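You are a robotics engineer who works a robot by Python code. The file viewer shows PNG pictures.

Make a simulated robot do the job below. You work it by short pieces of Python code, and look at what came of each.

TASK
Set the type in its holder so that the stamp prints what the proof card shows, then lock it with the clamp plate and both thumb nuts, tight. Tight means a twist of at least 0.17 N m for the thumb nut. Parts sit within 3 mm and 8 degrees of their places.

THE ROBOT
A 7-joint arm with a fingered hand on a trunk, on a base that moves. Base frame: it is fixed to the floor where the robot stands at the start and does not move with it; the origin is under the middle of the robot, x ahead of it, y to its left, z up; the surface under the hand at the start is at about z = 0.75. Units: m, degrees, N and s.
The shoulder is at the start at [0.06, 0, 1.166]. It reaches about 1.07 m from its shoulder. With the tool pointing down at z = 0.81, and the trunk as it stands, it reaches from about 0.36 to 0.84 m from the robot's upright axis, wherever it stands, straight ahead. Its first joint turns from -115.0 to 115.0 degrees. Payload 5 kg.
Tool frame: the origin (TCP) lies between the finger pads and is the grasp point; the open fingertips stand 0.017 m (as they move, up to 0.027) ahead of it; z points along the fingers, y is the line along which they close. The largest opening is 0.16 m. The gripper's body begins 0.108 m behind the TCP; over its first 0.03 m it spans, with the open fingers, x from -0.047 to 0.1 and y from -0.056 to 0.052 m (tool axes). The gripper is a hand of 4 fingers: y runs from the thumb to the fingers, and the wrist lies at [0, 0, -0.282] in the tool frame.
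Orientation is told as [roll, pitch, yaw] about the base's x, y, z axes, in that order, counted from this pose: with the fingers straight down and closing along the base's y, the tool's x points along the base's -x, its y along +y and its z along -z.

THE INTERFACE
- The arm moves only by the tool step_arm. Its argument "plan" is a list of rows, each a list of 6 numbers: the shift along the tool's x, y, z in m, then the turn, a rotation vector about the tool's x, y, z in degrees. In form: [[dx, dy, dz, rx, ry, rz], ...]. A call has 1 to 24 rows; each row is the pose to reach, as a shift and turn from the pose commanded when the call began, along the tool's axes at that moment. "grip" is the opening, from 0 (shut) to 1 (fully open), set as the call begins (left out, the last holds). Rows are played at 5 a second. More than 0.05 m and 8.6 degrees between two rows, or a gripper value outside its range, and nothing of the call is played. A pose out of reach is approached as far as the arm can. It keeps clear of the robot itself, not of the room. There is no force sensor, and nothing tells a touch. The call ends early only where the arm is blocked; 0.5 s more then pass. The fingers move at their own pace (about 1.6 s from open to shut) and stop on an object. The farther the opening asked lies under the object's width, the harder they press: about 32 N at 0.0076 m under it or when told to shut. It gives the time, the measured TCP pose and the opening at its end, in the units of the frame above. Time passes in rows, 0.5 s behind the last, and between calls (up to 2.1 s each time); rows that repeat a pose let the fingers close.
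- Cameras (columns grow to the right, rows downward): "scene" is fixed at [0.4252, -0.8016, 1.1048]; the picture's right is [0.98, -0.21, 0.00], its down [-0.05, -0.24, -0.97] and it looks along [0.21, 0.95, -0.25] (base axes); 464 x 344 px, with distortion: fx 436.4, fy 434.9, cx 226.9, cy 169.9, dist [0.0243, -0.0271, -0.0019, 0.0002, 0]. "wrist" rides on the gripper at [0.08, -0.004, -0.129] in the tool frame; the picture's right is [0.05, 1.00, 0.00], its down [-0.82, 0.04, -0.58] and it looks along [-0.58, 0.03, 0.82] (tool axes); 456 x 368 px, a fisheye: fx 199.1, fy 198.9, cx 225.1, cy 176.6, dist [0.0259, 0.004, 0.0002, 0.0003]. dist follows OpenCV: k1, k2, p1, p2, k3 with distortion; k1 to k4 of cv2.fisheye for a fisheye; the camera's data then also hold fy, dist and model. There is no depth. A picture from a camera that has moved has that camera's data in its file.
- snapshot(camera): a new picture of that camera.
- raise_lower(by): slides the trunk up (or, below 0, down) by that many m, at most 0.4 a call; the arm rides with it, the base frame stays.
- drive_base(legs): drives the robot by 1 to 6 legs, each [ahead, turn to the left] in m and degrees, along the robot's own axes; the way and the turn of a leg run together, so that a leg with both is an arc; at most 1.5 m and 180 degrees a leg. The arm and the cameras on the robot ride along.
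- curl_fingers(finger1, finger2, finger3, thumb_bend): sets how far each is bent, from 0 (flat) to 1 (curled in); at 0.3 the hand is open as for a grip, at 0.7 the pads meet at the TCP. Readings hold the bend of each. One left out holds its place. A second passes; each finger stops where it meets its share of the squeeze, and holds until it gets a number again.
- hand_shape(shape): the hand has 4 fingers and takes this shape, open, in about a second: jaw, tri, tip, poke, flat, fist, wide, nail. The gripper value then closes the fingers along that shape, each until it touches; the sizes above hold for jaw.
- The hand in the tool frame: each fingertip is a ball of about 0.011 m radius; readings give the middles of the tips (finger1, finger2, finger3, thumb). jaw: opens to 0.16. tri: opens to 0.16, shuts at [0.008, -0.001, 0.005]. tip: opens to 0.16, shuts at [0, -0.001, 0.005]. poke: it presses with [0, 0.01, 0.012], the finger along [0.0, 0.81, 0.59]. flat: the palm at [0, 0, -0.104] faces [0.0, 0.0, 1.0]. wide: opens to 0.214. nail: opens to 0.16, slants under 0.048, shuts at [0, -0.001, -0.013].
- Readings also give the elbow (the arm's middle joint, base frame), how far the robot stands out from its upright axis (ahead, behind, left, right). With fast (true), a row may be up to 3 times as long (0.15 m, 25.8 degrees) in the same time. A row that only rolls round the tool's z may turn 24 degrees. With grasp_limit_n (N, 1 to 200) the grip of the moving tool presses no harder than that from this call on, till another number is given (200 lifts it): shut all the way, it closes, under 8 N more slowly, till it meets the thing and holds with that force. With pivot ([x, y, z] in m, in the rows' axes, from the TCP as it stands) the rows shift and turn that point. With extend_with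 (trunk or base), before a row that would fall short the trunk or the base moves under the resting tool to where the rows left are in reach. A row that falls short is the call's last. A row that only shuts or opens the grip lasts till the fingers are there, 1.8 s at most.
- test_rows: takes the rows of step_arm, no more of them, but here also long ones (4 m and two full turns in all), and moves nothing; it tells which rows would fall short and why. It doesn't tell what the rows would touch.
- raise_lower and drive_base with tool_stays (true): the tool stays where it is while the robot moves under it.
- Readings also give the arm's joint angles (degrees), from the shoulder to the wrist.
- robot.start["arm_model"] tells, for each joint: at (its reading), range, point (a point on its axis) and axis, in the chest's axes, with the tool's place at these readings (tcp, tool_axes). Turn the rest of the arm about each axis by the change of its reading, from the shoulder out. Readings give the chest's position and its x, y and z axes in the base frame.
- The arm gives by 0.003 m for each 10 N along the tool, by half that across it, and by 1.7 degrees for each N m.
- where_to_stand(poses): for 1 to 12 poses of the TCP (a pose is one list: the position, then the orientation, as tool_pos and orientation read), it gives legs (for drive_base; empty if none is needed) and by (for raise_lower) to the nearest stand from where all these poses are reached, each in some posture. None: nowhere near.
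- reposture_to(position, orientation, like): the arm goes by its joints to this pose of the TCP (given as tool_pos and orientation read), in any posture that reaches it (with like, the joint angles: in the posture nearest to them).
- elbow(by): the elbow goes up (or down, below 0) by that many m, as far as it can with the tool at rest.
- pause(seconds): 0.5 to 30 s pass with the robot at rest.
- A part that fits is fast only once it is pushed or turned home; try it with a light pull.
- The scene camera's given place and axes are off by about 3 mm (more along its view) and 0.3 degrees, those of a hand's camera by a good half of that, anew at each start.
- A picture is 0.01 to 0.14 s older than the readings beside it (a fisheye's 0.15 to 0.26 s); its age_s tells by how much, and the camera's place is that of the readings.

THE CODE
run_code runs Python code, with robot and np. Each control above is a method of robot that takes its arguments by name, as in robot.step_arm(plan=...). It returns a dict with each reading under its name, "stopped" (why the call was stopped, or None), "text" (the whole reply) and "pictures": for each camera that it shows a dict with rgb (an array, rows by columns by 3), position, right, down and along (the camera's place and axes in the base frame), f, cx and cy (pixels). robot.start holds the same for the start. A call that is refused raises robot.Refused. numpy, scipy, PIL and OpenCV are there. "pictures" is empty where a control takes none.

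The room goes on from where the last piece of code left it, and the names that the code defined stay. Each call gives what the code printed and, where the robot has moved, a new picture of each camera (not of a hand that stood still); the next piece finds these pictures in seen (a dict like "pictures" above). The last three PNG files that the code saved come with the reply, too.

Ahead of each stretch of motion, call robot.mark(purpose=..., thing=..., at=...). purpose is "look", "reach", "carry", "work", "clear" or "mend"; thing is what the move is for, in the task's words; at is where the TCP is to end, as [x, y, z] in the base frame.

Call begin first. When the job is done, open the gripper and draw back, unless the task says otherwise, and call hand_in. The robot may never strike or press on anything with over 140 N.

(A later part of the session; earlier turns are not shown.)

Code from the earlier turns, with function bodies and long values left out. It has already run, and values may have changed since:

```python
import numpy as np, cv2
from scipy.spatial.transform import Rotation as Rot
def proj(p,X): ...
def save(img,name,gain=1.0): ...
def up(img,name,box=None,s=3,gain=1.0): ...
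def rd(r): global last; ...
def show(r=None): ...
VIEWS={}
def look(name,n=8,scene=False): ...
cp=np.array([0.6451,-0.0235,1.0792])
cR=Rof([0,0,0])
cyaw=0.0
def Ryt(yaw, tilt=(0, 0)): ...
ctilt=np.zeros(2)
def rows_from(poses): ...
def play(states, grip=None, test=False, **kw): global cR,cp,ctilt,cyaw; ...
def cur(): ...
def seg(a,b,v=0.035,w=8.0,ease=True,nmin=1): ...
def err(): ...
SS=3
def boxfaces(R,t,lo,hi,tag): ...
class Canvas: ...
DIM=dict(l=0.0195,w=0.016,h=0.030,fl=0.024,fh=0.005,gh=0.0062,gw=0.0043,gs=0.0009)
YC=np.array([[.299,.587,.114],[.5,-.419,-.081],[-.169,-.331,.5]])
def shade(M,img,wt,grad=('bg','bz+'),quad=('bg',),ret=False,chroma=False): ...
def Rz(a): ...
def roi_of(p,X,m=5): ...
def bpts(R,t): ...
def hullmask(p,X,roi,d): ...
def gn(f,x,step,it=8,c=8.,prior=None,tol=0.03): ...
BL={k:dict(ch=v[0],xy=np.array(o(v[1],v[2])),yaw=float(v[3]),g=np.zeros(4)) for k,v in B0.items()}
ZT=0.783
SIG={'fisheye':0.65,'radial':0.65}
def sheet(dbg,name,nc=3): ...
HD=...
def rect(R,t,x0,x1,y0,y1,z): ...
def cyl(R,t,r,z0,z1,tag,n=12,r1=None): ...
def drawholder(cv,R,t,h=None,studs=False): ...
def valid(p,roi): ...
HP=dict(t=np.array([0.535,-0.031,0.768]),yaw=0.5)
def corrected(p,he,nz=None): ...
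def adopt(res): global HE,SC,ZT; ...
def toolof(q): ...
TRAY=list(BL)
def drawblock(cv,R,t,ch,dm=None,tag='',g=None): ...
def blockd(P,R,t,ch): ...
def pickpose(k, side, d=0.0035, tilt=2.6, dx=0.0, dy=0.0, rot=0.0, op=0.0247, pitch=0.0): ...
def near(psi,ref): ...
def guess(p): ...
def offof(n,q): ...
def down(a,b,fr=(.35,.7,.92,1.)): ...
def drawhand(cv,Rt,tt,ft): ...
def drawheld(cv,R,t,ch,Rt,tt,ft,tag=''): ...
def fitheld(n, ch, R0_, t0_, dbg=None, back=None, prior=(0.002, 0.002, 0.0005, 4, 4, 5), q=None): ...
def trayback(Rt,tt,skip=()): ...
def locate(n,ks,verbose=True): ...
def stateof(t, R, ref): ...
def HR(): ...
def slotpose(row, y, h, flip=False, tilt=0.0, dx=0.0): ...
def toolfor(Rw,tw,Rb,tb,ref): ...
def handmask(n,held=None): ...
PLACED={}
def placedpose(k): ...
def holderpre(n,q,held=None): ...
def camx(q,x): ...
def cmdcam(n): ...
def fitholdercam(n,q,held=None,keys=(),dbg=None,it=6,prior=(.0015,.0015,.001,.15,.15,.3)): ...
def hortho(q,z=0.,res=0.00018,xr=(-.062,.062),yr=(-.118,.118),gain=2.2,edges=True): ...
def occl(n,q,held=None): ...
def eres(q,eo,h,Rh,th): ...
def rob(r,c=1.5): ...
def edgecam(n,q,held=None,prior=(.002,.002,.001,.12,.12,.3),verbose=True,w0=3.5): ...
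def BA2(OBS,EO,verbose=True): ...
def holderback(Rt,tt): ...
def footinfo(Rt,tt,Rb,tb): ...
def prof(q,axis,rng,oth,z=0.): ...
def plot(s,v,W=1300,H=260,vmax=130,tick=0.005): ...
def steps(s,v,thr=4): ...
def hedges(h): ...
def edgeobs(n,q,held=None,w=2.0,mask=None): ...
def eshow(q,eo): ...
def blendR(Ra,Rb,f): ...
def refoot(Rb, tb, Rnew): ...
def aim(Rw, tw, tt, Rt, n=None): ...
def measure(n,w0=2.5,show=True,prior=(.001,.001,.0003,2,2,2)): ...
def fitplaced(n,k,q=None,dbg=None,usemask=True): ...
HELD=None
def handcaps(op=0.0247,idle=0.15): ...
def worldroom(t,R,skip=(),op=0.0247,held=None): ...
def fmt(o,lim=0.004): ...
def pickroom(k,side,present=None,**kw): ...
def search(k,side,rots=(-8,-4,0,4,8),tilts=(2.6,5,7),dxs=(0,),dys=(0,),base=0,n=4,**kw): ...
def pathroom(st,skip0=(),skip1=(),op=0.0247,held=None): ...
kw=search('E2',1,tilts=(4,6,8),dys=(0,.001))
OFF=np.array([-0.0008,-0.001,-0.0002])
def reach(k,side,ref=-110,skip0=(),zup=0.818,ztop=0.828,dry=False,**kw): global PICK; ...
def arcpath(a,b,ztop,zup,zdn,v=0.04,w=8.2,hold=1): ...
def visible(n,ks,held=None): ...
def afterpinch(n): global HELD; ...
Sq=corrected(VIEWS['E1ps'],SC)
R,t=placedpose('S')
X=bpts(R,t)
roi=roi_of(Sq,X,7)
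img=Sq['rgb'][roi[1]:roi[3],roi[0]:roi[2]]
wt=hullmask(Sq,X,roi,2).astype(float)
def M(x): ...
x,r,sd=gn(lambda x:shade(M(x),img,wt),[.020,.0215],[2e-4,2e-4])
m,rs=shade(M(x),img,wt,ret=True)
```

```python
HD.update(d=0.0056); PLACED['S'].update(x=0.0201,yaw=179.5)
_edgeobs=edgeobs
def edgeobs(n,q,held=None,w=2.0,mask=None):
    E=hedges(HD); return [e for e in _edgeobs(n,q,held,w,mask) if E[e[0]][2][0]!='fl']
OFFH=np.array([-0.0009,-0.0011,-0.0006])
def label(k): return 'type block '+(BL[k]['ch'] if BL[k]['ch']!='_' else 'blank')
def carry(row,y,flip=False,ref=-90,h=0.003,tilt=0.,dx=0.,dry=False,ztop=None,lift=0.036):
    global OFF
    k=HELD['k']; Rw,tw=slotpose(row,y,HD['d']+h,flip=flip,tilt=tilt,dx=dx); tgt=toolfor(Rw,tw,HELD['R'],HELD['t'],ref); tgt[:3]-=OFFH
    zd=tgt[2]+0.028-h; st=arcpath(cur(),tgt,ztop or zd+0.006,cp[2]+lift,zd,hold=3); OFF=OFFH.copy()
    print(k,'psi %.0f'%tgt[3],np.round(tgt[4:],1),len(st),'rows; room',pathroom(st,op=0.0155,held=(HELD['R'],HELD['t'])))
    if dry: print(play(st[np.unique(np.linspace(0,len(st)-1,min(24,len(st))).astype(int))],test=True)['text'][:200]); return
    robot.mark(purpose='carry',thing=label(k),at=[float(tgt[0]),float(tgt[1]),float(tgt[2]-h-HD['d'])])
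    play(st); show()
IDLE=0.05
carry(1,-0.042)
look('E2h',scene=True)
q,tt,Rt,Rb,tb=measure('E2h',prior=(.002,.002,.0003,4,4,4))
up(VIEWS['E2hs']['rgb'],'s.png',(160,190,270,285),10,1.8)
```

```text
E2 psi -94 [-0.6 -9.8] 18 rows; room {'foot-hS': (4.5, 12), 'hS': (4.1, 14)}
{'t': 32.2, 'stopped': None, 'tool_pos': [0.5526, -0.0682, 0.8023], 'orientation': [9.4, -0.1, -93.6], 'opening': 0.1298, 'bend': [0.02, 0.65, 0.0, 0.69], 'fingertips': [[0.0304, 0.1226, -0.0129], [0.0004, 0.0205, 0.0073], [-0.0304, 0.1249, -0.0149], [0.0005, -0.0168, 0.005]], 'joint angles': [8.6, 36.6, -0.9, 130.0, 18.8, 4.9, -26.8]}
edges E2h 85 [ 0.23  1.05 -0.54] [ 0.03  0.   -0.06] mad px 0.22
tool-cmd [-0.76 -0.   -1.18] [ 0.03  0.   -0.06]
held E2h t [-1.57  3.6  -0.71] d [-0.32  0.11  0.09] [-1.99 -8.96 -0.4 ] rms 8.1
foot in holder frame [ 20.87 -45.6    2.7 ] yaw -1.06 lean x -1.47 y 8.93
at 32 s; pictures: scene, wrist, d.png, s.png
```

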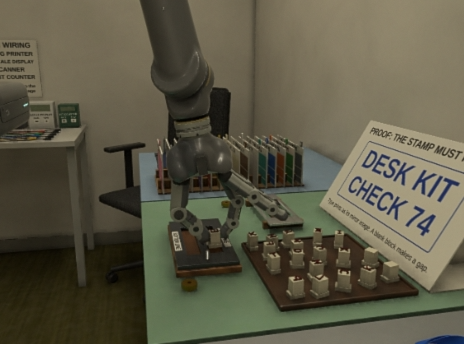

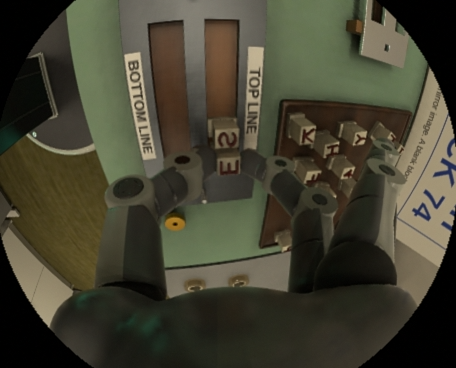

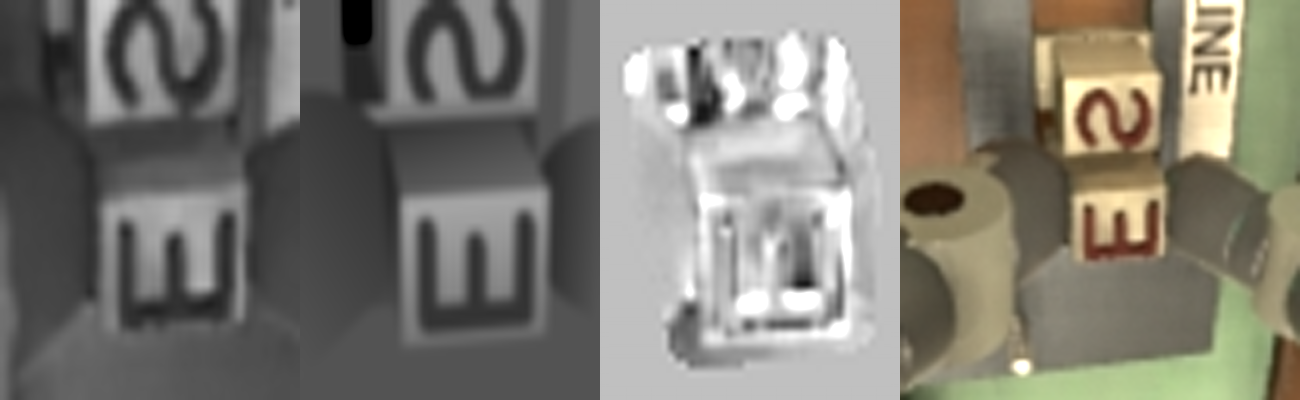

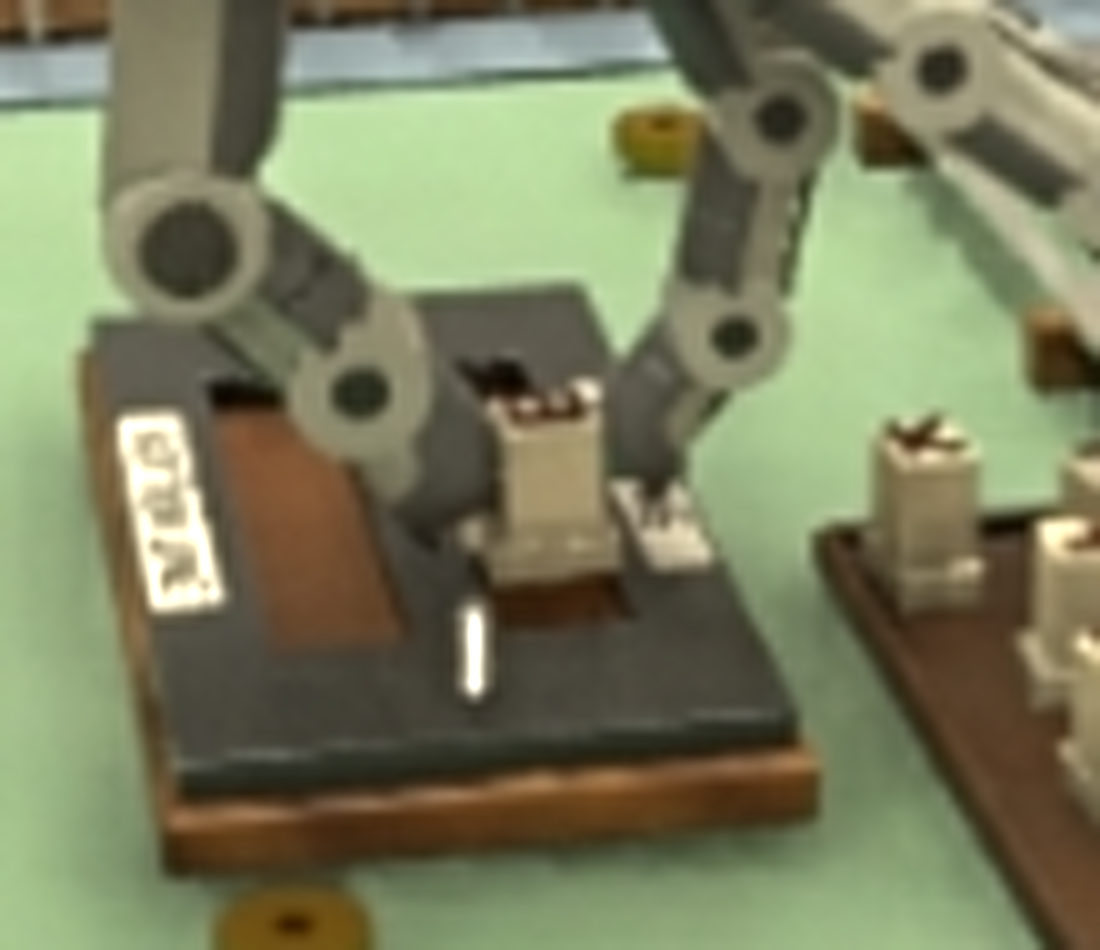

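```python
def drawholder(cv,R,t,h=None,studs=False):
    h=h or HD
    cv.solid(boxfaces(R,t,(-h['bW']/2,-h['bL']/2,-h['d']-h['bh']),(h['bW']/2,h['bL']/2,-h['d']),'wb'))
    cv.solid(boxfaces(R,t,(-h['W']/2,-h['L']/2,-h['d']),(h['W']/2,h['L']/2,0),'fr'))
    for i,sg in enumerate((1,-1)):
        x0,x1=sg*h['pitch']/2-h['sw']/2,sg*h['pitch']/2+h['sw']/2
        m=cv.cov(rect(R,t,x0,x1,-h['sl']/2,h['sl']/2,0)); it=[]
        if i==0: cv.open=m
        else: cv.open=cv.open+m
        if m.max()>0:
            for V,l in boxfaces(R,t,(x0,-h['sl']/2,-h['d']),(x1,h['sl']/2,0),'sl'):
                if l=='slz+': continue
                c=cv.cov(V[::-1])
                if c is not None: it.append((c,l+(str(i) if l=='slz-' else '')))
            fl=[c for c,l in it if l.startswith('slz')][0]; wl=[(c,l) for c,l in it if not l.startswith('slz')]; sw=sum(c for c,l in wl)+1e-6 if wl else 1
            mf=np.minimum(m,fl); cv.paint([(mf,'slz-%d'%i)]+[((m-mf)*c/sw,l) for c,l in wl])
        cv.paint([(cv.cov(rect(R,t,sg*h['lx']-h['lw']/2,sg*h['lx']+h['lw']/2,-h['ll']/2,h['ll']/2,h['lz'])),'lab')])
    if studs:
        for sg in(1,-1): cv.solid(cyl(R,t+R@[0,sg*h['sy'],0],h['sr'],0,h['sh'],'st%d'%sg,8))
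def layer(q,roi,fn):
    cv=Canvas(q,roi); fn(cv); bg=cv.L.pop('bg'); return [(c,l) for l,c in cv.L.items() if c.max()>0]
def sunk(cv,R,t,opn):
    # part of a foot that the frame hides: drawn only where it shows through the slot's opening
    z=((bpts(R,t)[1::2]-HP['t'])@HR())[:,2].min(); return max(0.,-z)
def drawin(cv,R,t,ch,opn,tag='',mid=None):
    dm=DIM; l,w,h,fl,fh,fw=dm['l']/2,dm['w']/2,dm['h'],dm['fl']/2,dm['fh'],dm['fw']/2
    sk=min(max(0.,-((t-R[:,2]*h-HP['t'])@HR())[2]),fh-1e-4); sol=cv.solid; st={'n':0}
    def hook(faces):
        st['n']+=1
        if st['n']==1:
            if sk>1e-4:
                full=[(cv.cov(V),lb) for V,lb in faces]; up_=dict((lb,cv.cov(V)) for V,lb in boxfaces(R,t,(-fl,-fw,sk-h),(fl,fw,fh-h),tag+'f'))
                cv.paint([(up_[lb]+np.clip(c-up_[lb],0,1)*opn,lb) for c,lb in full if c is not None and up_[lb] is not None])
            else: sol(faces)
            if mid: cv.paint(mid)
        else: sol(faces)
    cv.solid=hook; drawblock(cv,R,t,ch,tag=tag); cv.solid=sol
def fitjoint(n,Rw,tw,tt,Rt,prior=(.0015,.0015,.0006,3,3,3),usescene=True,dbg=None,ws=1.5):
    ch=BL[HELD['k']]['ch']; ft=VIEWS[n]['read']['fingertips']; pre=[]
    for q,wgt in [(VIEWS[n]['q'],1.)]+([(corrected(VIEWS[n+'s'],SC),ws)] if usescene else []):
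        X=bpts(Rw,tw); roi=roi_of(q,X,7); img=q['rgb'][roi[1]:roi[3],roi[0]:roi[2]]; wt=hullmask(q,X,roi,3 if wgt==1 else 2)*wgt
        base=Canvas(q,roi); drawholder(base,HR(),HP['t'],studs=True); opn=base.open; d0=np.linalg.norm((tw-q['position'])[:2]); front=Canvas(q,roi)
        L=[j for j in PLACED if (hullmask(q,bpts(*placedpose(j)),roi,1)*wt).any()]; L.sort(key=lambda j:-np.linalg.norm(placedpose(j)[1]-q['position']))
        for j in L: drawin(base if np.linalg.norm((placedpose(j)[1]-q['position'])[:2])>d0 else front,*placedpose(j),BL[j]['ch'],opn,tag=j)
        fr=[(c,l) for l,c in front.L.items() if l!='bg' and c.max()>0]
        wt=wt*(1-.7*cv2.erode((1-front.L['bg']).reshape(front.sh),np.ones((9,9)))[SS//2::SS,SS//2::SS])
        hand=layer(q,roi,lambda cv:drawhand(cv,Rt,tt,ft))
        pre.append((q,roi,img,wt,{l:v for l,v in base.L.items() if l=='bg' or v.max()>0},opn,fr,hand))
    def pose(x): return Rot.from_rotvec(x[3:],degrees=True).as_matrix()@Rw,tw+x[:3]
    def M(x,a):
        q,roi,img,wt,bl,opn,fr,hand=a; cv=Canvas(q,roi); cv.L={l:v.copy() for l,v in bl.items()}; drawin(cv,*pose(x),ch,opn,mid=hand); cv.paint(fr); return cv.maps(SIG[q['model']])
    gr=('bg','bz+','fing1','fing3','bx+','bx-','by+','by-','slz-0','slz-1')
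    x,r,sd=gn(lambda x:np.concatenate([shade(M(x,a),a[2],a[3],grad=gr) for a in pre]),np.zeros(6),[1.5e-4]*3+[.5]*3,prior=25/np.array(prior),it=12)
    if dbg is not None:
        for a in pre:
            m,rs=shade(M(x,a),a[2],a[3],ret=True,grad=gr); dbg.append(np.hstack([cv2.resize(z.astype(np.float32),(220,330),interpolation=cv2.INTER_CUBIC) for z in(a[2]@YC[0]*1.5,m*1.5,128+rs*4)]))
    R,t=pose(x); Rb,tb=Rt.T@R,Rt.T@(t-tt); print('joint',n,'in hand',np.round(tb*1e3,2),'d(world)',np.round(x[:3]*1e3,2),np.round(x[3:],2),'rms %.1f'%np.sqrt((r**2).sum()/(r!=0).sum()))
    return Rb,tb
def fitplaced(n,k,q=None,dbg=None,usemask=True,fitz=False):
    q=q or VIEWS[n]['q']; b=PLACED[k]; R,t=placedpose(k); X=bpts(R,t); roi=roi_of(q,X,6); img=q['rgb'][roi[1]:roi[3],roi[0]:roi[2]]
    wt=hullmask(q,X,roi,2)*valid(q,roi)
    if q['model']=='fisheye' and usemask:
        wt=wt*(1-handmask(n,None)[roi[1]:roi[3],roi[0]:roi[2]])
        if HELD:
            tt,Rt=toolof(q); Xh=bpts(Rt@HELD['R'],Rt@HELD['t']+tt)
            if np.linalg.norm((Xh.mean(0)-q['position'])[:2])<np.linalg.norm((t-q['position'])[:2]): wt=wt*(1-hullmask(q,Xh,roi,2))
    if wt.sum()<150: return None
    base=Canvas(q,roi); drawholder(base,HR(),HP['t']); opn=base.open
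    L=[j for j in PLACED if j==k or (hullmask(q,bpts(*placedpose(j)),roi,1)*wt).any()]; L.sort(key=lambda j:-np.linalg.norm(placedpose(j)[1]-q['position']))
    if HELD and q['model']=='fisheye':
        tt,Rt=toolof(q); drawblock(base,Rt@HELD['R'],Rt@HELD['t']+tt,'_',tag='held')
    i=L.index(k)
    for j in L[:i]: drawin(base,*placedpose(j),BL[j]['ch'],opn,tag=j)
    fr=layer(q,roi,lambda cv:[drawin(cv,*placedpose(j),BL[j]['ch'],opn,tag=j) for j in L[i+1:]])
    def M(x):
        cv=Canvas(q,roi); cv.L={l:v.copy() for l,v in base.L.items() if l=='bg' or v.max()>0}
        drawin(cv,HR()@Rz(x[2]),HP['t']+HR()@[x[0],x[1],DIM['h']-HD['d']],BL[k]['ch'],opn); cv.paint(fr); return cv.maps(SIG[q['model']])
    x,r,sd=gn(lambda x:shade(M(x),img,wt),[b['x'],b['y'],b['yaw']],[1.5e-4,1.5e-4,.5],prior=25/np.array([.002,.003,3]))
    if dbg is not None:
        m,rs=shade(M(x),img,wt,ret=True); dbg.append(np.hstack([cv2.resize(a.astype(np.float32),(150,150),interpolation=cv2.INTER_CUBIC) for a in(img@YC[0]*1.3,m*1.3,128+rs*4)]))
    print('placed',k,n,np.round(x[:2]*1e3,2),round(x[2],1),'rms %.1f n %d'%(np.sqrt((r**2).sum()/wt.sum()),wt.sum())); return x
def measure(n,w0=2.5,prior=(.0015,.0015,.0006,3,3,3),usescene=True,nb=()):
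    held=(HELD['R'],HELD['t'])
    q,eo=edgecam(n,cmdcam(n),held,prior=(.0015,.0015,.0006,.1,.1,.25),w0=w0); VIEWS[n]['eo']=eo; VIEWS[n]['q']=q
    tt,Rt=toolof(q); print('tool-cmd',np.round((tt-VIEWS[n]['cmd'][0])*1e3,2),np.round(Rot.from_matrix(Rt@VIEWS[n]['cmd'][1].T).as_rotvec(degrees=True),2))
    for k in nb: fitplaced(n,k)
    dbg=[]; Rb,tb=fitjoint(n,Rt@held[0],Rt@held[1]+tt,tt,Rt,prior,usescene,dbg); footinfo(Rt,tt,Rb,tb); save(np.hstack(dbg),'d.png')
    return q,tt,Rt,Rb,tb
q,tt,Rt,Rb,tb=measure('E2h',nb=['S']); eshow(q,VIEWS['E2h']['eo'])
save(hortho(q,gain=1.8),'o.png')
```

```text
edges E2h 85 [ 0.22  1.06 -0.64] [ 0.03  0.   -0.06] mad px 0.21
tool-cmd [-0.76 -0.   -1.28] [ 0.03  0.   -0.06]
placed S E2h [ 20.02 -21.14] 179.9 rms 7.3 n 1200
joint E2h in hand [-1.01  3.55 -1.05] d(world) [0.03 0.24 0.26] [-0.64 -1.6  -0.33] rms 7.3
foot in holder frame [ 20.85 -40.95   2.59] yaw -0.38 lean x -1.61 y 0.59
[(0, 'slx0', 17, 0.38), (8, 'labx0', 18, -0.19), (11, 'laby1', 4, 0.11), (13, 'slx1', 23, 0.28), (21, 'labx1', 19, -0.14), (23, 'laby1', 4, -0.12)]
at 32 s; pictures: d.png, o.png
```

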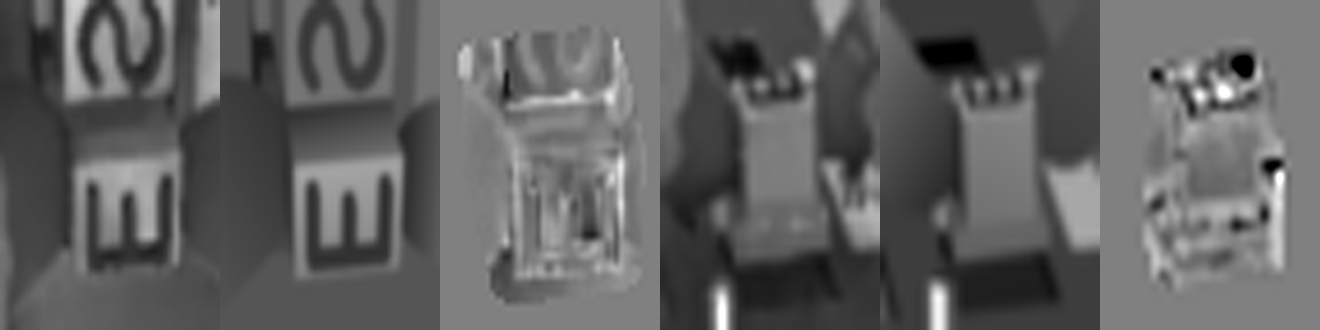

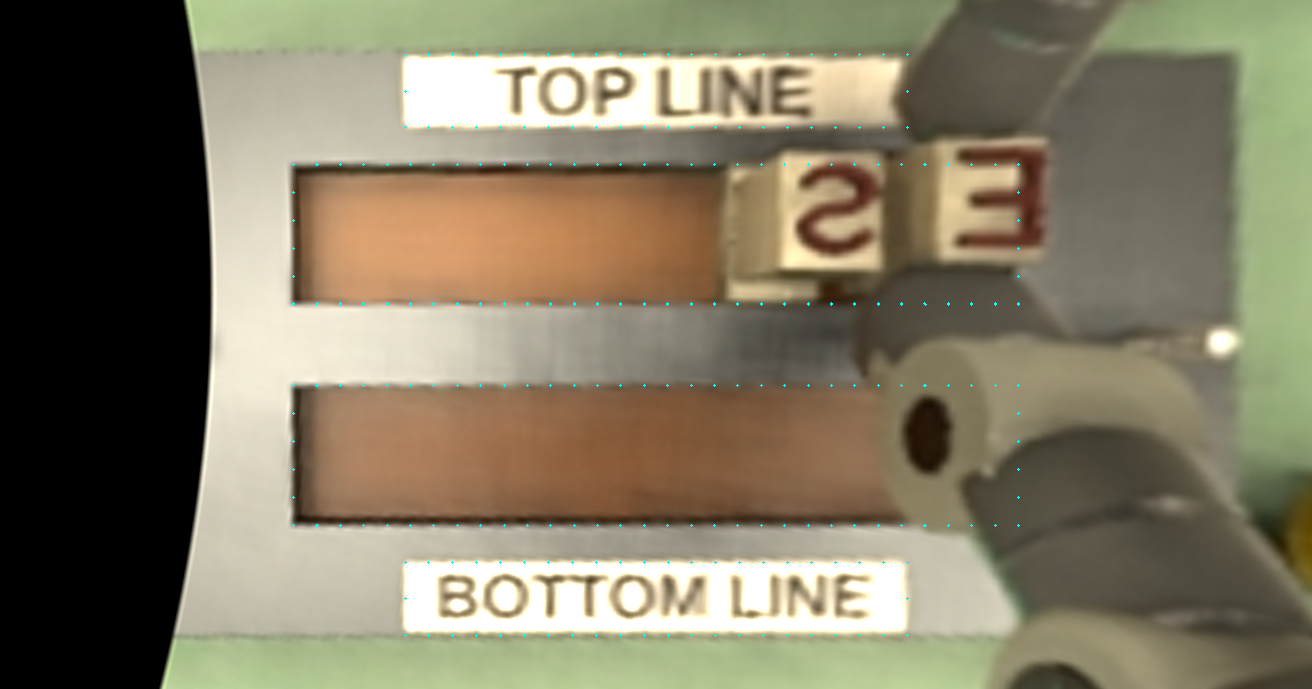

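```python
XR=lambda row: row*HD['pitch']/2
def measure(n,w0=2.5,prior=(.0015,.0015,.0006,3,3,3),usescene=True,nb=(),tie=False):
    held=(HELD['R'],HELD['t'])
    q,eo=edgecam(n,cmdcam(n),held,prior=(.0015,.0015,.0006,.1,.1,.25),w0=w0); VIEWS[n]['eo']=eo; VIEWS[n]['q']=q; dy=[]
    for k in nb:
        x=fitplaced(n,k)
        if x is not None: dy.append(PLACED[k]['y']-x[1])
    if tie and dy: q=camx(q,np.r_[HR()@[0,np.mean(dy),0],0,0,0]); VIEWS[n]['q']=q; print('tied by %.2f'%(np.mean(dy)*1e3))
    tt,Rt=toolof(q); print('tool-cmd',np.round((tt-VIEWS[n]['cmd'][0])*1e3,2),np.round(Rot.from_matrix(Rt@VIEWS[n]['cmd'][1].T).as_rotvec(degrees=True),2))
    dbg=[]; Rb,tb=fitjoint(n,Rt@held[0],Rt@held[1]+tt,tt,Rt,prior,usescene,dbg); footinfo(Rt,tt,Rb,tb); save(np.hstack(dbg),'d.png')
    return q,tt,Rt,Rb,tb
q,tt,Rt,Rb,tb=measure('E2h',nb=['S'],tie=True)
HELD['R'],HELD['t']=Rb,tb; OFF=tt-cp
tgt=aim(*slotpose(1,PLACED['S']['y']-0.0172,HD['d']+0.001),tt,Rt); print(np.round(tgt-cur(),4))
robot.mark(purpose='carry',thing=label('E2'),at=[float(tgt[0]),float(tgt[1]),float(tgt[2]-.0066)])
play(np.array([(cur()+tgt)/2,tgt,tgt,tgt,tgt])); show()
look('E2m',scene=True)
q,tt,Rt,Rb,tb=measure('E2m',nb=['S'],tie=True)
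```

```text
edges E2h 85 [ 0.22  1.06 -0.64] [ 0.03  0.   -0.06] mad px 0.21
placed S E2h [ 20.02 -21.14] 179.9 rms 7.3 n 1200
tied by -0.59
tool-cmd [-0.77 -0.59 -1.28] [ 0.03  0.   -0.06]
joint E2h in hand [-0.88  3.53 -1.23] d(world) [-0.    0.37  0.43] [-0.68 -1.63 -0.31] rms 7.2
foot in holder frame [ 20.83 -41.43   2.77] yaw -0.35 lean x -1.64 y 0.64
[-0.0001  0.0022 -0.0017  0.3152  0.707   1.6274]
{'t': 33.3, 'stopped': None, 'tool_pos': [0.5526, -0.0656, 0.7993], 'orientation': [8.1, 0.5, -93.2], 'opening': 0.1299, 'bend': [0.02, 0.65, 0.0, 0.69], 'fingertips': [[0.0304, 0.1226, -0.0129], [0.0004, 0.0205, 0.0073], [-0.0304, 0.1249, -0.0149], [0.0005, -0.0168, 0.005]], 'joint angles': [8.4, 37.2, -1.2, 128.9, 17.9, 7.0, -27.3]}
edges E2m 84 [-0.1  -0.31 -0.98] [ 0.01  0.   -0.03] mad px 0.24
placed S E2m [ 20.16 -21.25] 179.1 rms 6.4 n 1145
tied by -0.48
tool-cmd [-0.92 -1.36 -2.28] [ 0.01  0.   -0.03]
joint E2m in hand [-0.91  3.53 -1.11] d(world) [ 0.01 -0.03 -0.12] [ 0.34 -0.11  0.02] rms 8.9
foot in holder frame [ 19.84 -39.57  -0.12] yaw 0.05 lean x -0.10 y -0.33
at 33 s; pictures: scene, wrist, d.png
```

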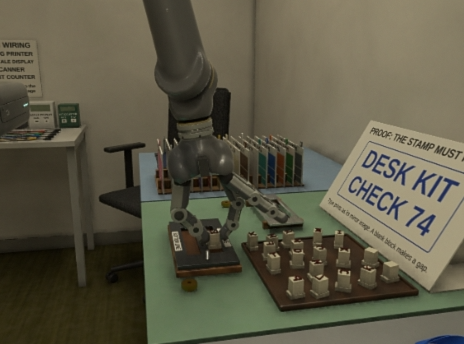

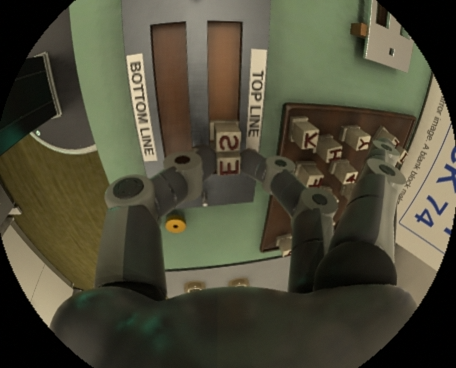

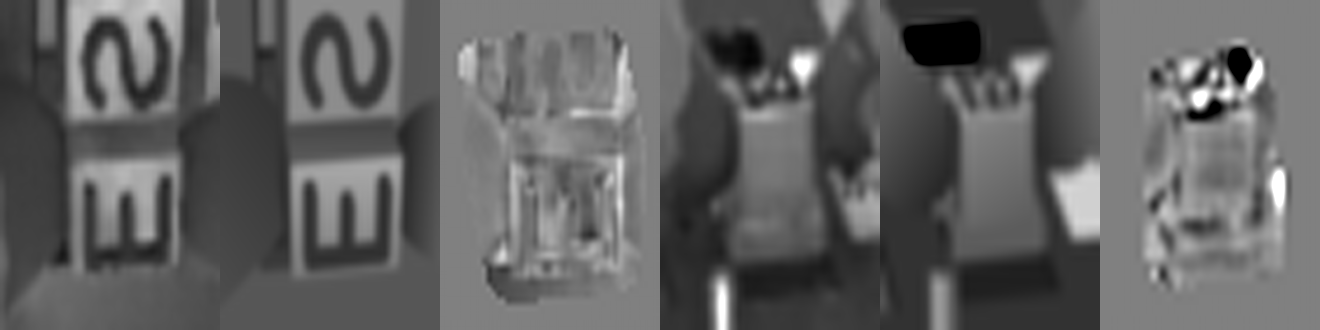

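```python
HELD['R'],HELD['t']=Rb,tb
def lower(dz,dy=0.,dx=0.,hold=2):
    a=cur(); v=lambda x,y,z:a+np.r_[HR()@[x,y,z],0,0,0]
    st=[v(dx,0,0)]*(1 if abs(dx)>1.5e-4 else 0)+[v(dx,0,dz*.4),v(dx,0,dz*.8),v(dx,dy*.5,dz)]+[v(dx,dy,dz)]*(1+hold)
    play(np.array(st))
lower(-0.0051,dy=0.0015,hold=3); show()
look('E2i',scene=True); OFF=np.r_[(tt-VIEWS['E2m']['cmd'][0])[:2],-0.0015]
q,tt,Rt,Rb,tb=measure('E2i',nb=['S'],tie=True)
```

```text
{'t': 34.8, 'stopped': None, 'tool_pos': [0.5548, -0.0657, 0.7958], 'orientation': [8.1, 0.5, -93.2], 'opening': 0.13, 'bend': [0.02, 0.65, 0.0, 0.69], 'fingertips': [[0.0301, 0.1223, -0.0138], [0.0004, 0.0205, 0.0073], [-0.0304, 0.1249, -0.0149], [0.0005, -0.0168, 0.005]], 'joint angles': [8.5, 37.9, -0.9, 128.8, 18.2, 6.4, -27.1]}
edges E2i 81 [ 0.32  0.45 -0.39] [ 0.01 -0.    0.01] mad px 0.19
placed S E2i [ 20.23 -20.99] 180.0 rms 7.4 n 1081
tied by -0.74
tool-cmd [-0.6  -1.62 -1.91] [ 0.01 -0.    0.01]
joint E2i in hand [-0.66  3.51 -1.4 ] d(world) [-0.05  0.25  0.29] [ 2.01  0.29 -0.01] rms 8.2
foot in holder frame [ 19.97 -37.09  -4.54] yaw 0.08 lean x 0.21 y -2.34
at 35 s; pictures: scene, wrist, d.png
```

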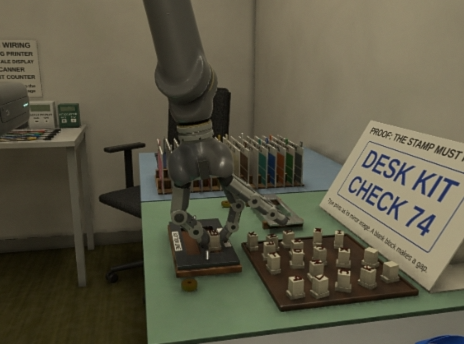

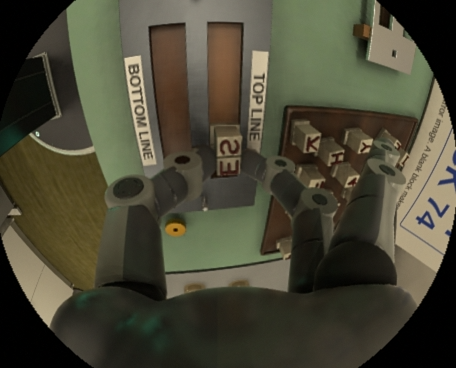

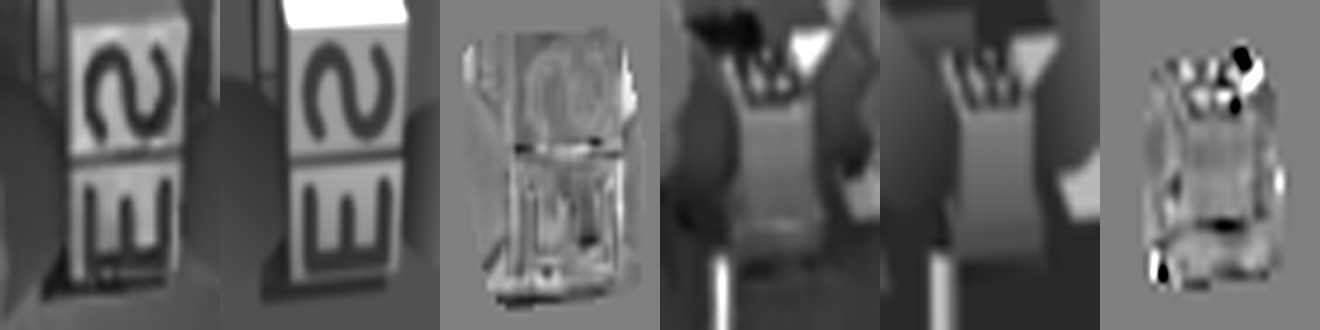

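```python
def release(row,f2=None,th=None,flipyaw=0.,gap=0.0028):
    global HELD,FT
    k=HELD['k']; ft=np.array(last['fingertips']); c=(ft[1,1]-.010+ft[3,1]+.012)/2; half=(ft[1,1]-.010-ft[3,1]-.012)/2+.00135
    f2=f2 or round(0.64-((c+half+gap+.010)-.0221)/.185,3); th=th or round(0.64-(-(c-half-gap-.012)-.0240)/.175,3)
    robot.mark(purpose='clear',thing=label(k),at=[float(cp[0]),float(cp[1]),float(cp[2]+0.03)])
    r=robot.curl_fingers(finger1=0,finger2=f2,finger3=0,thumb_bend=th); rd(r); print('curl',f2,th,last['bend'],last['fingertips'][1],last['fingertips'][3]); HELD=None
    return k
PLACED['E2']=dict(x=0.020,y=-0.0381,yaw=0.)
release(1)
look('E2r',scene=True)
q,eo=edgecam('E2r',cmdcam('E2r'),None,prior=(.0015,.0015,.0006,.1,.1,.25)); VIEWS['E2r']['q']=q; dbg=[]
fitplaced('E2r','S',dbg=dbg); fitplaced('E2r','E2',dbg=dbg,usemask=False)
a=cur(); play(np.array([a+np.r_[0,0,d,0,0,0] for d in(.006,.017,.028,.034)]))
r=robot.raise_lower(by=-0.15,tool_stays=True); rd(r); print(r['text']); print(err())
look('E2u',scene=True)
q,eo=edgecam('E2u',cmdcam('E2u'),None,prior=(.002,.002,.002,.2,.2,.3),w0=4); VIEWS['E2u']['q']=q
fitplaced('E2u','S',dbg=dbg); fitplaced('E2u','E2',dbg=dbg); sheet(dbg,'d.png',2)
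save(hortho(q,z=0.0224,gain=1.8,edges=False),'o.png')
```

```text
curl 0.626 0.657 [0.02, 0.62, 0.0, 0.64] [0.0007, 0.0262, 0.0065] [0.0, -0.0241, 0.0039]
edges E2r 83 [ 0.32  0.43 -0.35] [ 0.01 -0.   -0.  ] mad px 0.20
placed S E2r [ 20.18 -21.01] 180.5 rms 7.3 n 1345
placed E2 E2r [ 20.04 -36.98] 0.4 rms 11.5 n 1321
t: 39.8
tool_pos: [0.5531, -0.0663, 0.8299]
orientation: [8.2, 0.4, -93.1]
opening: 0.1357
shape: fingers
bend: [0.02, 0.62, 0.0, 0.65]
fingertips: [[0.0301, 0.1223, -0.0138], [0.0007, 0.0262, 0.0065], [-0.0304, 0.1249, -0.0149], [-0.0007, -0.0229, 0.004]]
joint angles: [-6.7, 12.3, -17.3, 128.8, 0.2, 36.7, -24.0]
elbow: [0.2393, 0.0023, 1.3876]
trunk travel left (down, up): [-0.625, 0.365]
robot x, y, heading: [0.0619, -0.0011, 0.1]
stands out: [0.63, 0.302, 0.345, 0.345]
chest position: [0.0599, -0.0003, 1.0168]
chest axes: [[1.0, 0.0, 0.0], [0.0, 1.0, 0.0], [0.0, 0.0, 1.0]]
(array([ 0.53, -2.11,  0.8 ]), array([-0.16, -0.07,  0.05]))
edges E2u 106 [0.14 0.35 0.46] [-0.07 -0.06 -0.12] mad px 0.24
placed S E2u [ 20.13 -21.59] 179.0 rms 6.1 n 947
placed E2 E2u [ 19.94 -37.71] -0.5 rms 7.6 n 890
at 40 s; pictures: scene, wrist, d.png, o.png
```

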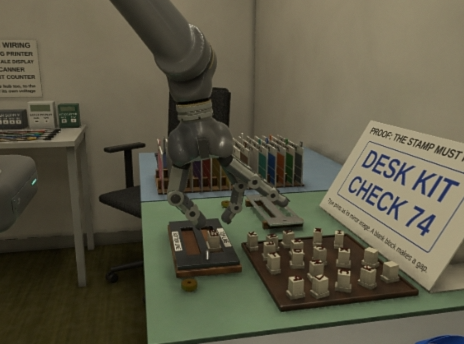

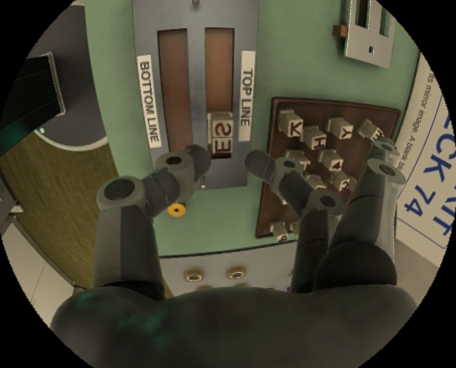

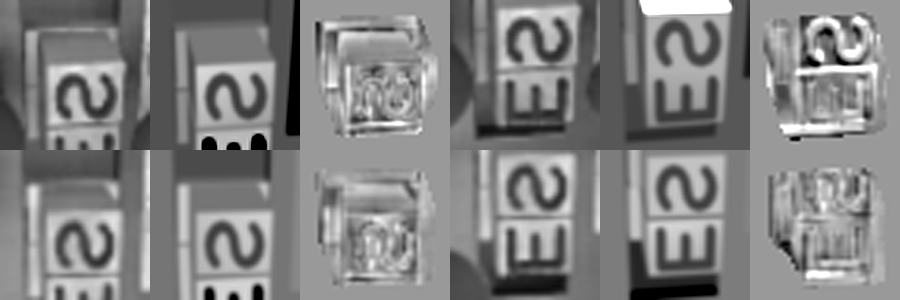

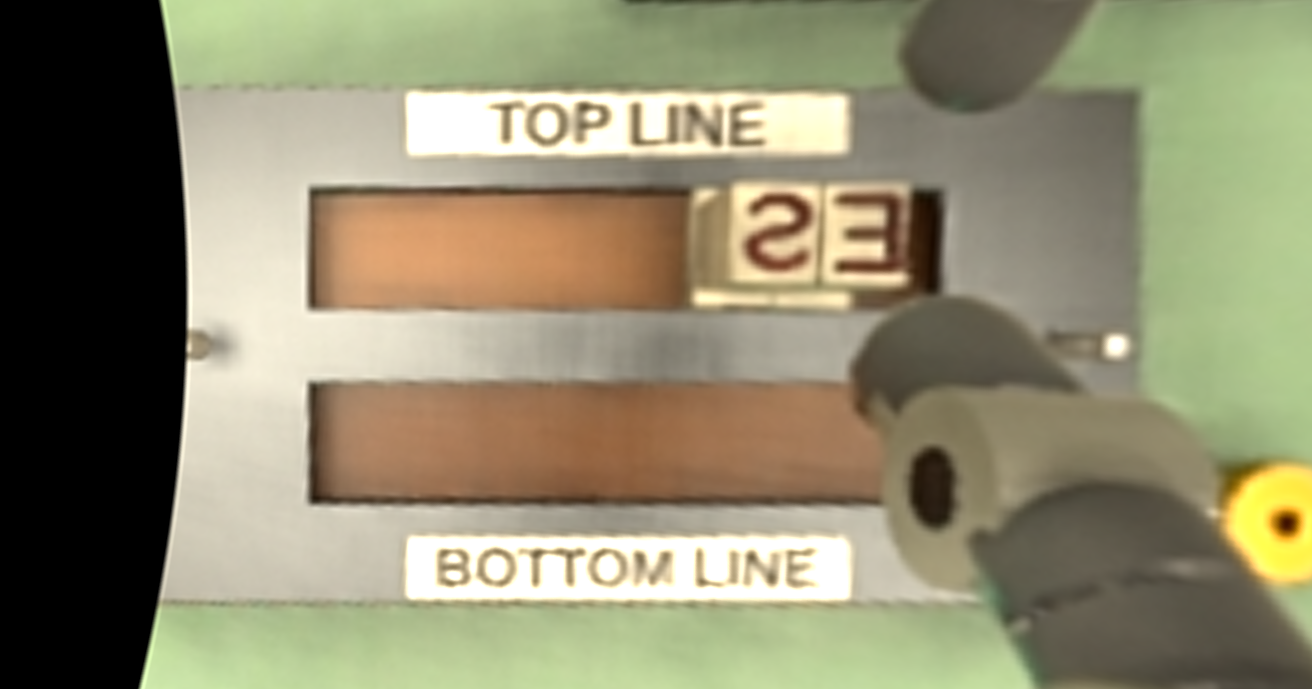

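```python
PLACED['S'].update(x=0.0201,y=-0.0216,yaw=179.6); PLACED['E2'].update(x=0.020,y=-0.0377,yaw=0.)
FT=None
def handcaps(op=None):
    ft=np.array(FT if FT is not None else last['fingertips']); f=ft[1]*[0,1,1]; th=ft[3]*[0,1,1]
    af=np.radians(46+(0.0226-f[1])*850); at=np.radians(28+(0.0241+th[1])*800)
    df=np.array([0,np.sin(af),-np.cos(af)]); dt=np.array([0,-np.sin(at),-np.cos(at)])
    bf=np.array([0,np.cos(af),np.sin(af)]); bt=np.array([0,-np.cos(at),np.sin(at)])
    caps=[(f,f+df*.0264,.010),(th,th+dt*.0244,.012)]
    for s in(-1,0,1):
        caps+=[(f+bf*.010-df*.007+[s*.005,0,0],f+bf*.010+df*.004+[s*.005,0,0],.0012),(th+bt*.012-dt*.008+[s*.006,0,0],th+bt*.012+dt*.004+[s*.006,0,0],.0012)]
    for s in(-1,1): caps.append((np.array([s*.03,.126,-.0158]),np.array([s*.03,.120,-.0105]),.0115))
    return caps
kw=search('D',-1,rots=(-12,-9,-6,-3,0),tilts=(2.6,4),dxs=(-.001,0,.001),dys=(-.001,0,.001))
```

```text
D -1 (2.04, {'rot': -12, 'tilt': 4, 'dx': 0, 'dy': 0}, {'T': 3.7, 'C1': 3.8})
   D -1 (1.96, {'rot': -12, 'tilt': 2.6, 'dx': 0, 'dy': 0}, {'T': 4.0, 'K3': 4.0, 'C1': 3.6})
   D -1 (1.74, {'rot': -12, 'tilt': 4, 'dx': 0, 'dy': -0.001}, {'F': 5.8, 'T': 3.4, 'C1': 4.3})
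   D -1 (1.74, {'rot': -12, 'tilt': 4, 'dx': 0, 'dy': 0.001}, {'T': 4.0, 'C1': 3.4})
at 40 s; pictures: none, as the robot has not moved
```

```python
OFF=np.array([-0.0009,-0.0008,-0.0003])
def pinch(n):
    ft=np.array(last['fingertips'])
    r=robot.curl_fingers(finger1=0,finger2=0.72,finger3=0,thumb_bend=0.72); rd(r); print(last['bend'],last['fingertips'][1],last['fingertips'][3])
    look(n); afterpinch(n)
kw=dict(rot=-9,tilt=2.6,dy=-0.0003); print(pickroom('D',-1,**kw))
st=reach('D',-1,**kw)
pinch('Dp')
```

```text
{'T': 2.5, 'K3': 5.0, '_1': 6.0, 'C1': 2.4}
D psi -115 10 rows; room {'T': (2.5, 9), 'C1': (2.4, 9), 'K3': (5.0, 9)}
{'t': 42.2, 'stopped': None, 'tool_pos': [0.6852, -0.1451, 0.7866], 'orientation': [2.5, -0.1, -114.5], 'opening': 0.1357, 'bend': [0.02, 0.62, 0.0, 0.65], 'fingertips': [[0.0299, 0.124, -0.0146], [0.0007, 0.0262, 0.0065], [-0.0304, 0.1249, -0.0149], [-0.0007, -0.0229, 0.004]], 'joint angles': [-0.9, 37.0, -20.0, 97.7, 2.0, 53.1, -15.6]}
[0.02, 0.63, 0.0, 0.7] [0.0, 0.0248, 0.008] [-0.0001, -0.0122, 0.0045]
['Y', '4', 'H', 'F', 'K1', 'I', 'K2']
Dp tool-cmd [-0.86 -1.52 -0.21] [-0.04  0.01 -0.04] px [0.04 0.03 0.06 0.01 0.13 0.03 0.06]
stood at [0.64 2.78 1.75]
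held Dp t [0.54 7.1  1.79] d [-0.1   1.    0.04] [ 3.18 -0.75  2.55] rms 6.4
world lean [ 3.13 -0.82] yaw change -2.59 foot shift [ 2.36 -1.48  0.2 ]
at 43 s; pictures: scene, wrist, d.png
```

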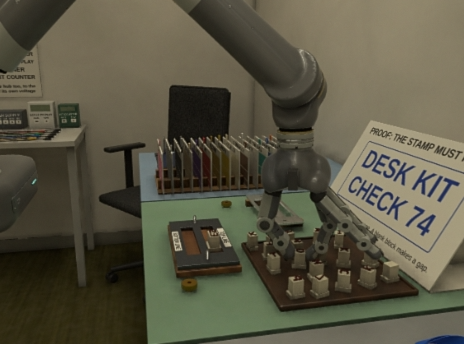

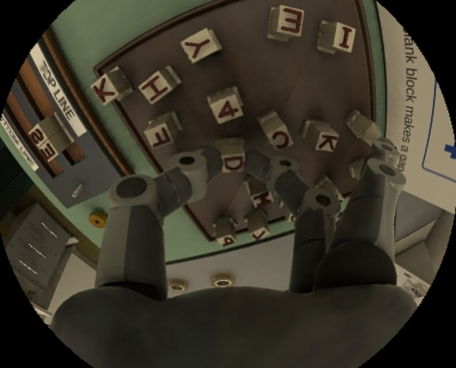

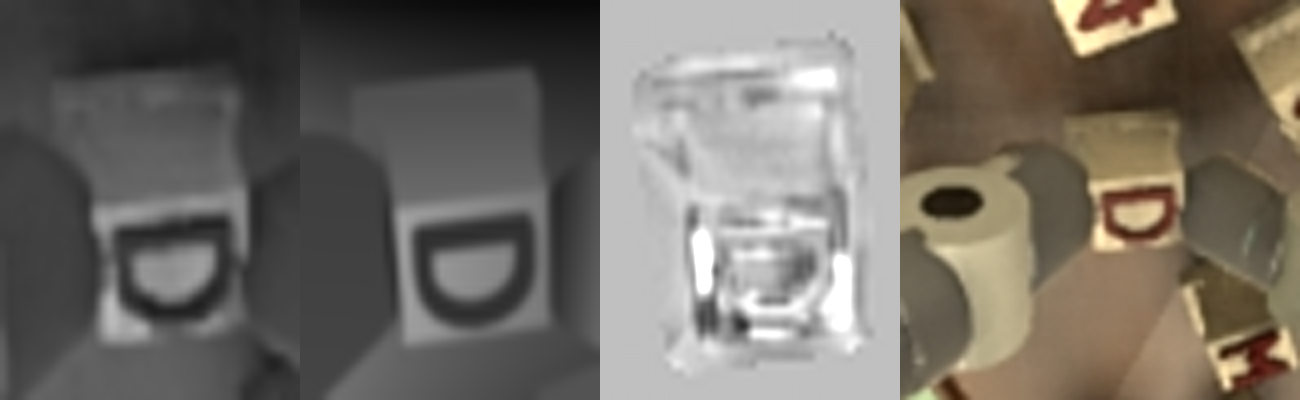

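```python
# the lean read while the block still touches the tray is only half trusted
HELD['R'],HELD['t']=HELD['R'],HELD['t']
Rw,tw=slotpose(1,-0.0595,HD['d']+.003); tgt=toolfor(Rw,tw,HELD['R'],HELD['t'],-270); print(tgt)
carry(1,-0.0595,ref=-270,dry=True)
r=play(seg(cur(),tgt,v=0.1,w=14,ease=False),test=True); print(r['text']); print({k:v for k,v in r.items() if k!='text'})
```

```text
[   0.56199041   -0.08830219    0.80369519 -277.32882491    0.22396231    5.81726414]
D psi -277 [0.2 5.8] 32 rows; room {'C1': (4.3, 0)}
every row is in reach
fingertips at the last pose, as now bent (base frame): [[0.438, -0.102, 0.831], [0.538, -0.085, 0.798], [0.445, -0.043, 0.831], [0.575, -0.09, 0.799]]
every row is in reach
fingertips at the last pose, as now bent (base frame): [[0.438, -0.103, 0.83], [0.537, -0.086, 0.798], [0.444, -0.044, 0.831], [0.574, -0.091, 0.798]]
{'stopped': None, 'every row is in reach': '', 'fingertips at the last pose, as now bent (base frame)': [[0.438, -0.103, 0.83], [0.537, -0.086, 0.798], [0.444, -0.044, 0.831], [0.574, -0.091, 0.798]], 'pictures': {}}
at 43 s; pictures: scene, wrist
```

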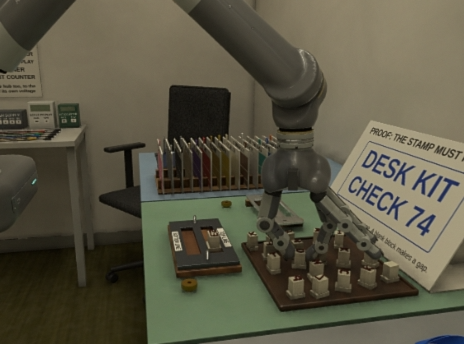

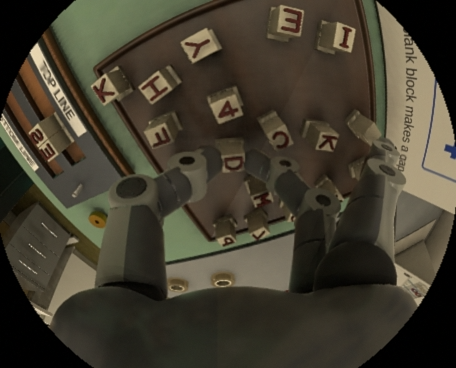

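```python
def play(states,grip=None,test=False,**kw):
    global cp,cR,cyaw,ctilt
    states=np.atleast_2d(states); r=None
    for i in range(0,len(states),24):
        ch=states[i:i+24]; poses=[(s[:3].copy(),Ryt(s[3],s[4:6])) for s in ch]
        plan=[[float(x) for x in row] for row in rows_from(poses)]
        if test: return robot.test_rows(plan=plan)
        if grip is not None: kw['grip']=float(grip)
        r=robot.step_arm(plan=plan,**kw); rd(r)
        cp,cR=poses[-1]; cyaw=float(ch[-1][3]); ctilt=ch[-1][4:6].copy()
        if r['stopped']: print('STOPPED',r['stopped'],r['text']); raise RuntimeError('stopped')
    return r
_arc=arcpath
def arcpath(a,b,ztop,zup,zdn,v=0.04,w=8.45,hold=1): return _arc(a,b,ztop,zup,zdn,v,w,hold)
OFFH=np.array([-0.0007,-0.001,-0.0005])
carry(1,-0.0595,ref=-270)
look('Dh',scene=True)
q,tt,Rt,Rb,tb=measure('Dh',nb=['E2','S'],w0=3.5,prior=(.002,.002,.0006,4,4,4))
save(hortho(q,gain=1.8),'o.png')
```

```text
D psi -277 [0.2 5.8] 32 rows; room {'C1': (4.1, 0)}
{'t': 50.5, 'stopped': None, 'tool_pos': [0.5631, -0.087, 0.8038], 'orientation': [5.9, 0.2, 82.9], 'opening': 0.1234, 'bend': [0.02, 0.62, 0.0, 0.71], 'fingertips': [[0.0299, 0.124, -0.0146], [-0.0005, 0.0248, 0.0073], [-0.0304, 0.1249, -0.0149], [0.0006, -0.0108, 0.0027]], 'joint angles': [-40.0, 42.7, -64.6, 115.0, 24.4, 69.6, 120.5]}
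edges Dh 77 [0.35 0.04 0.25] [ 0.06 -0.    0.15] mad px 0.24
placed E2 Dh [ 19.78 -37.66] 0.1 rms 6.5 n 353
placed S Dh [ 19.98 -21.33] 179.6 rms 7.7 n 723
tool-cmd [-0.55 -0.83 -0.16] [ 0.06 -0.    0.15]
joint Dh in hand [0.49 9.77 1.69] d(world) [-2.62  0.38  0.37] [-0.95 -3.24 -1.3 ] rms 9.9
foot in holder frame [ 19.03 -59.43   3.76] yaw -1.13 lean x -3.25 y 0.87
at 51 s; pictures: scene, wrist, d.png, o.png
```

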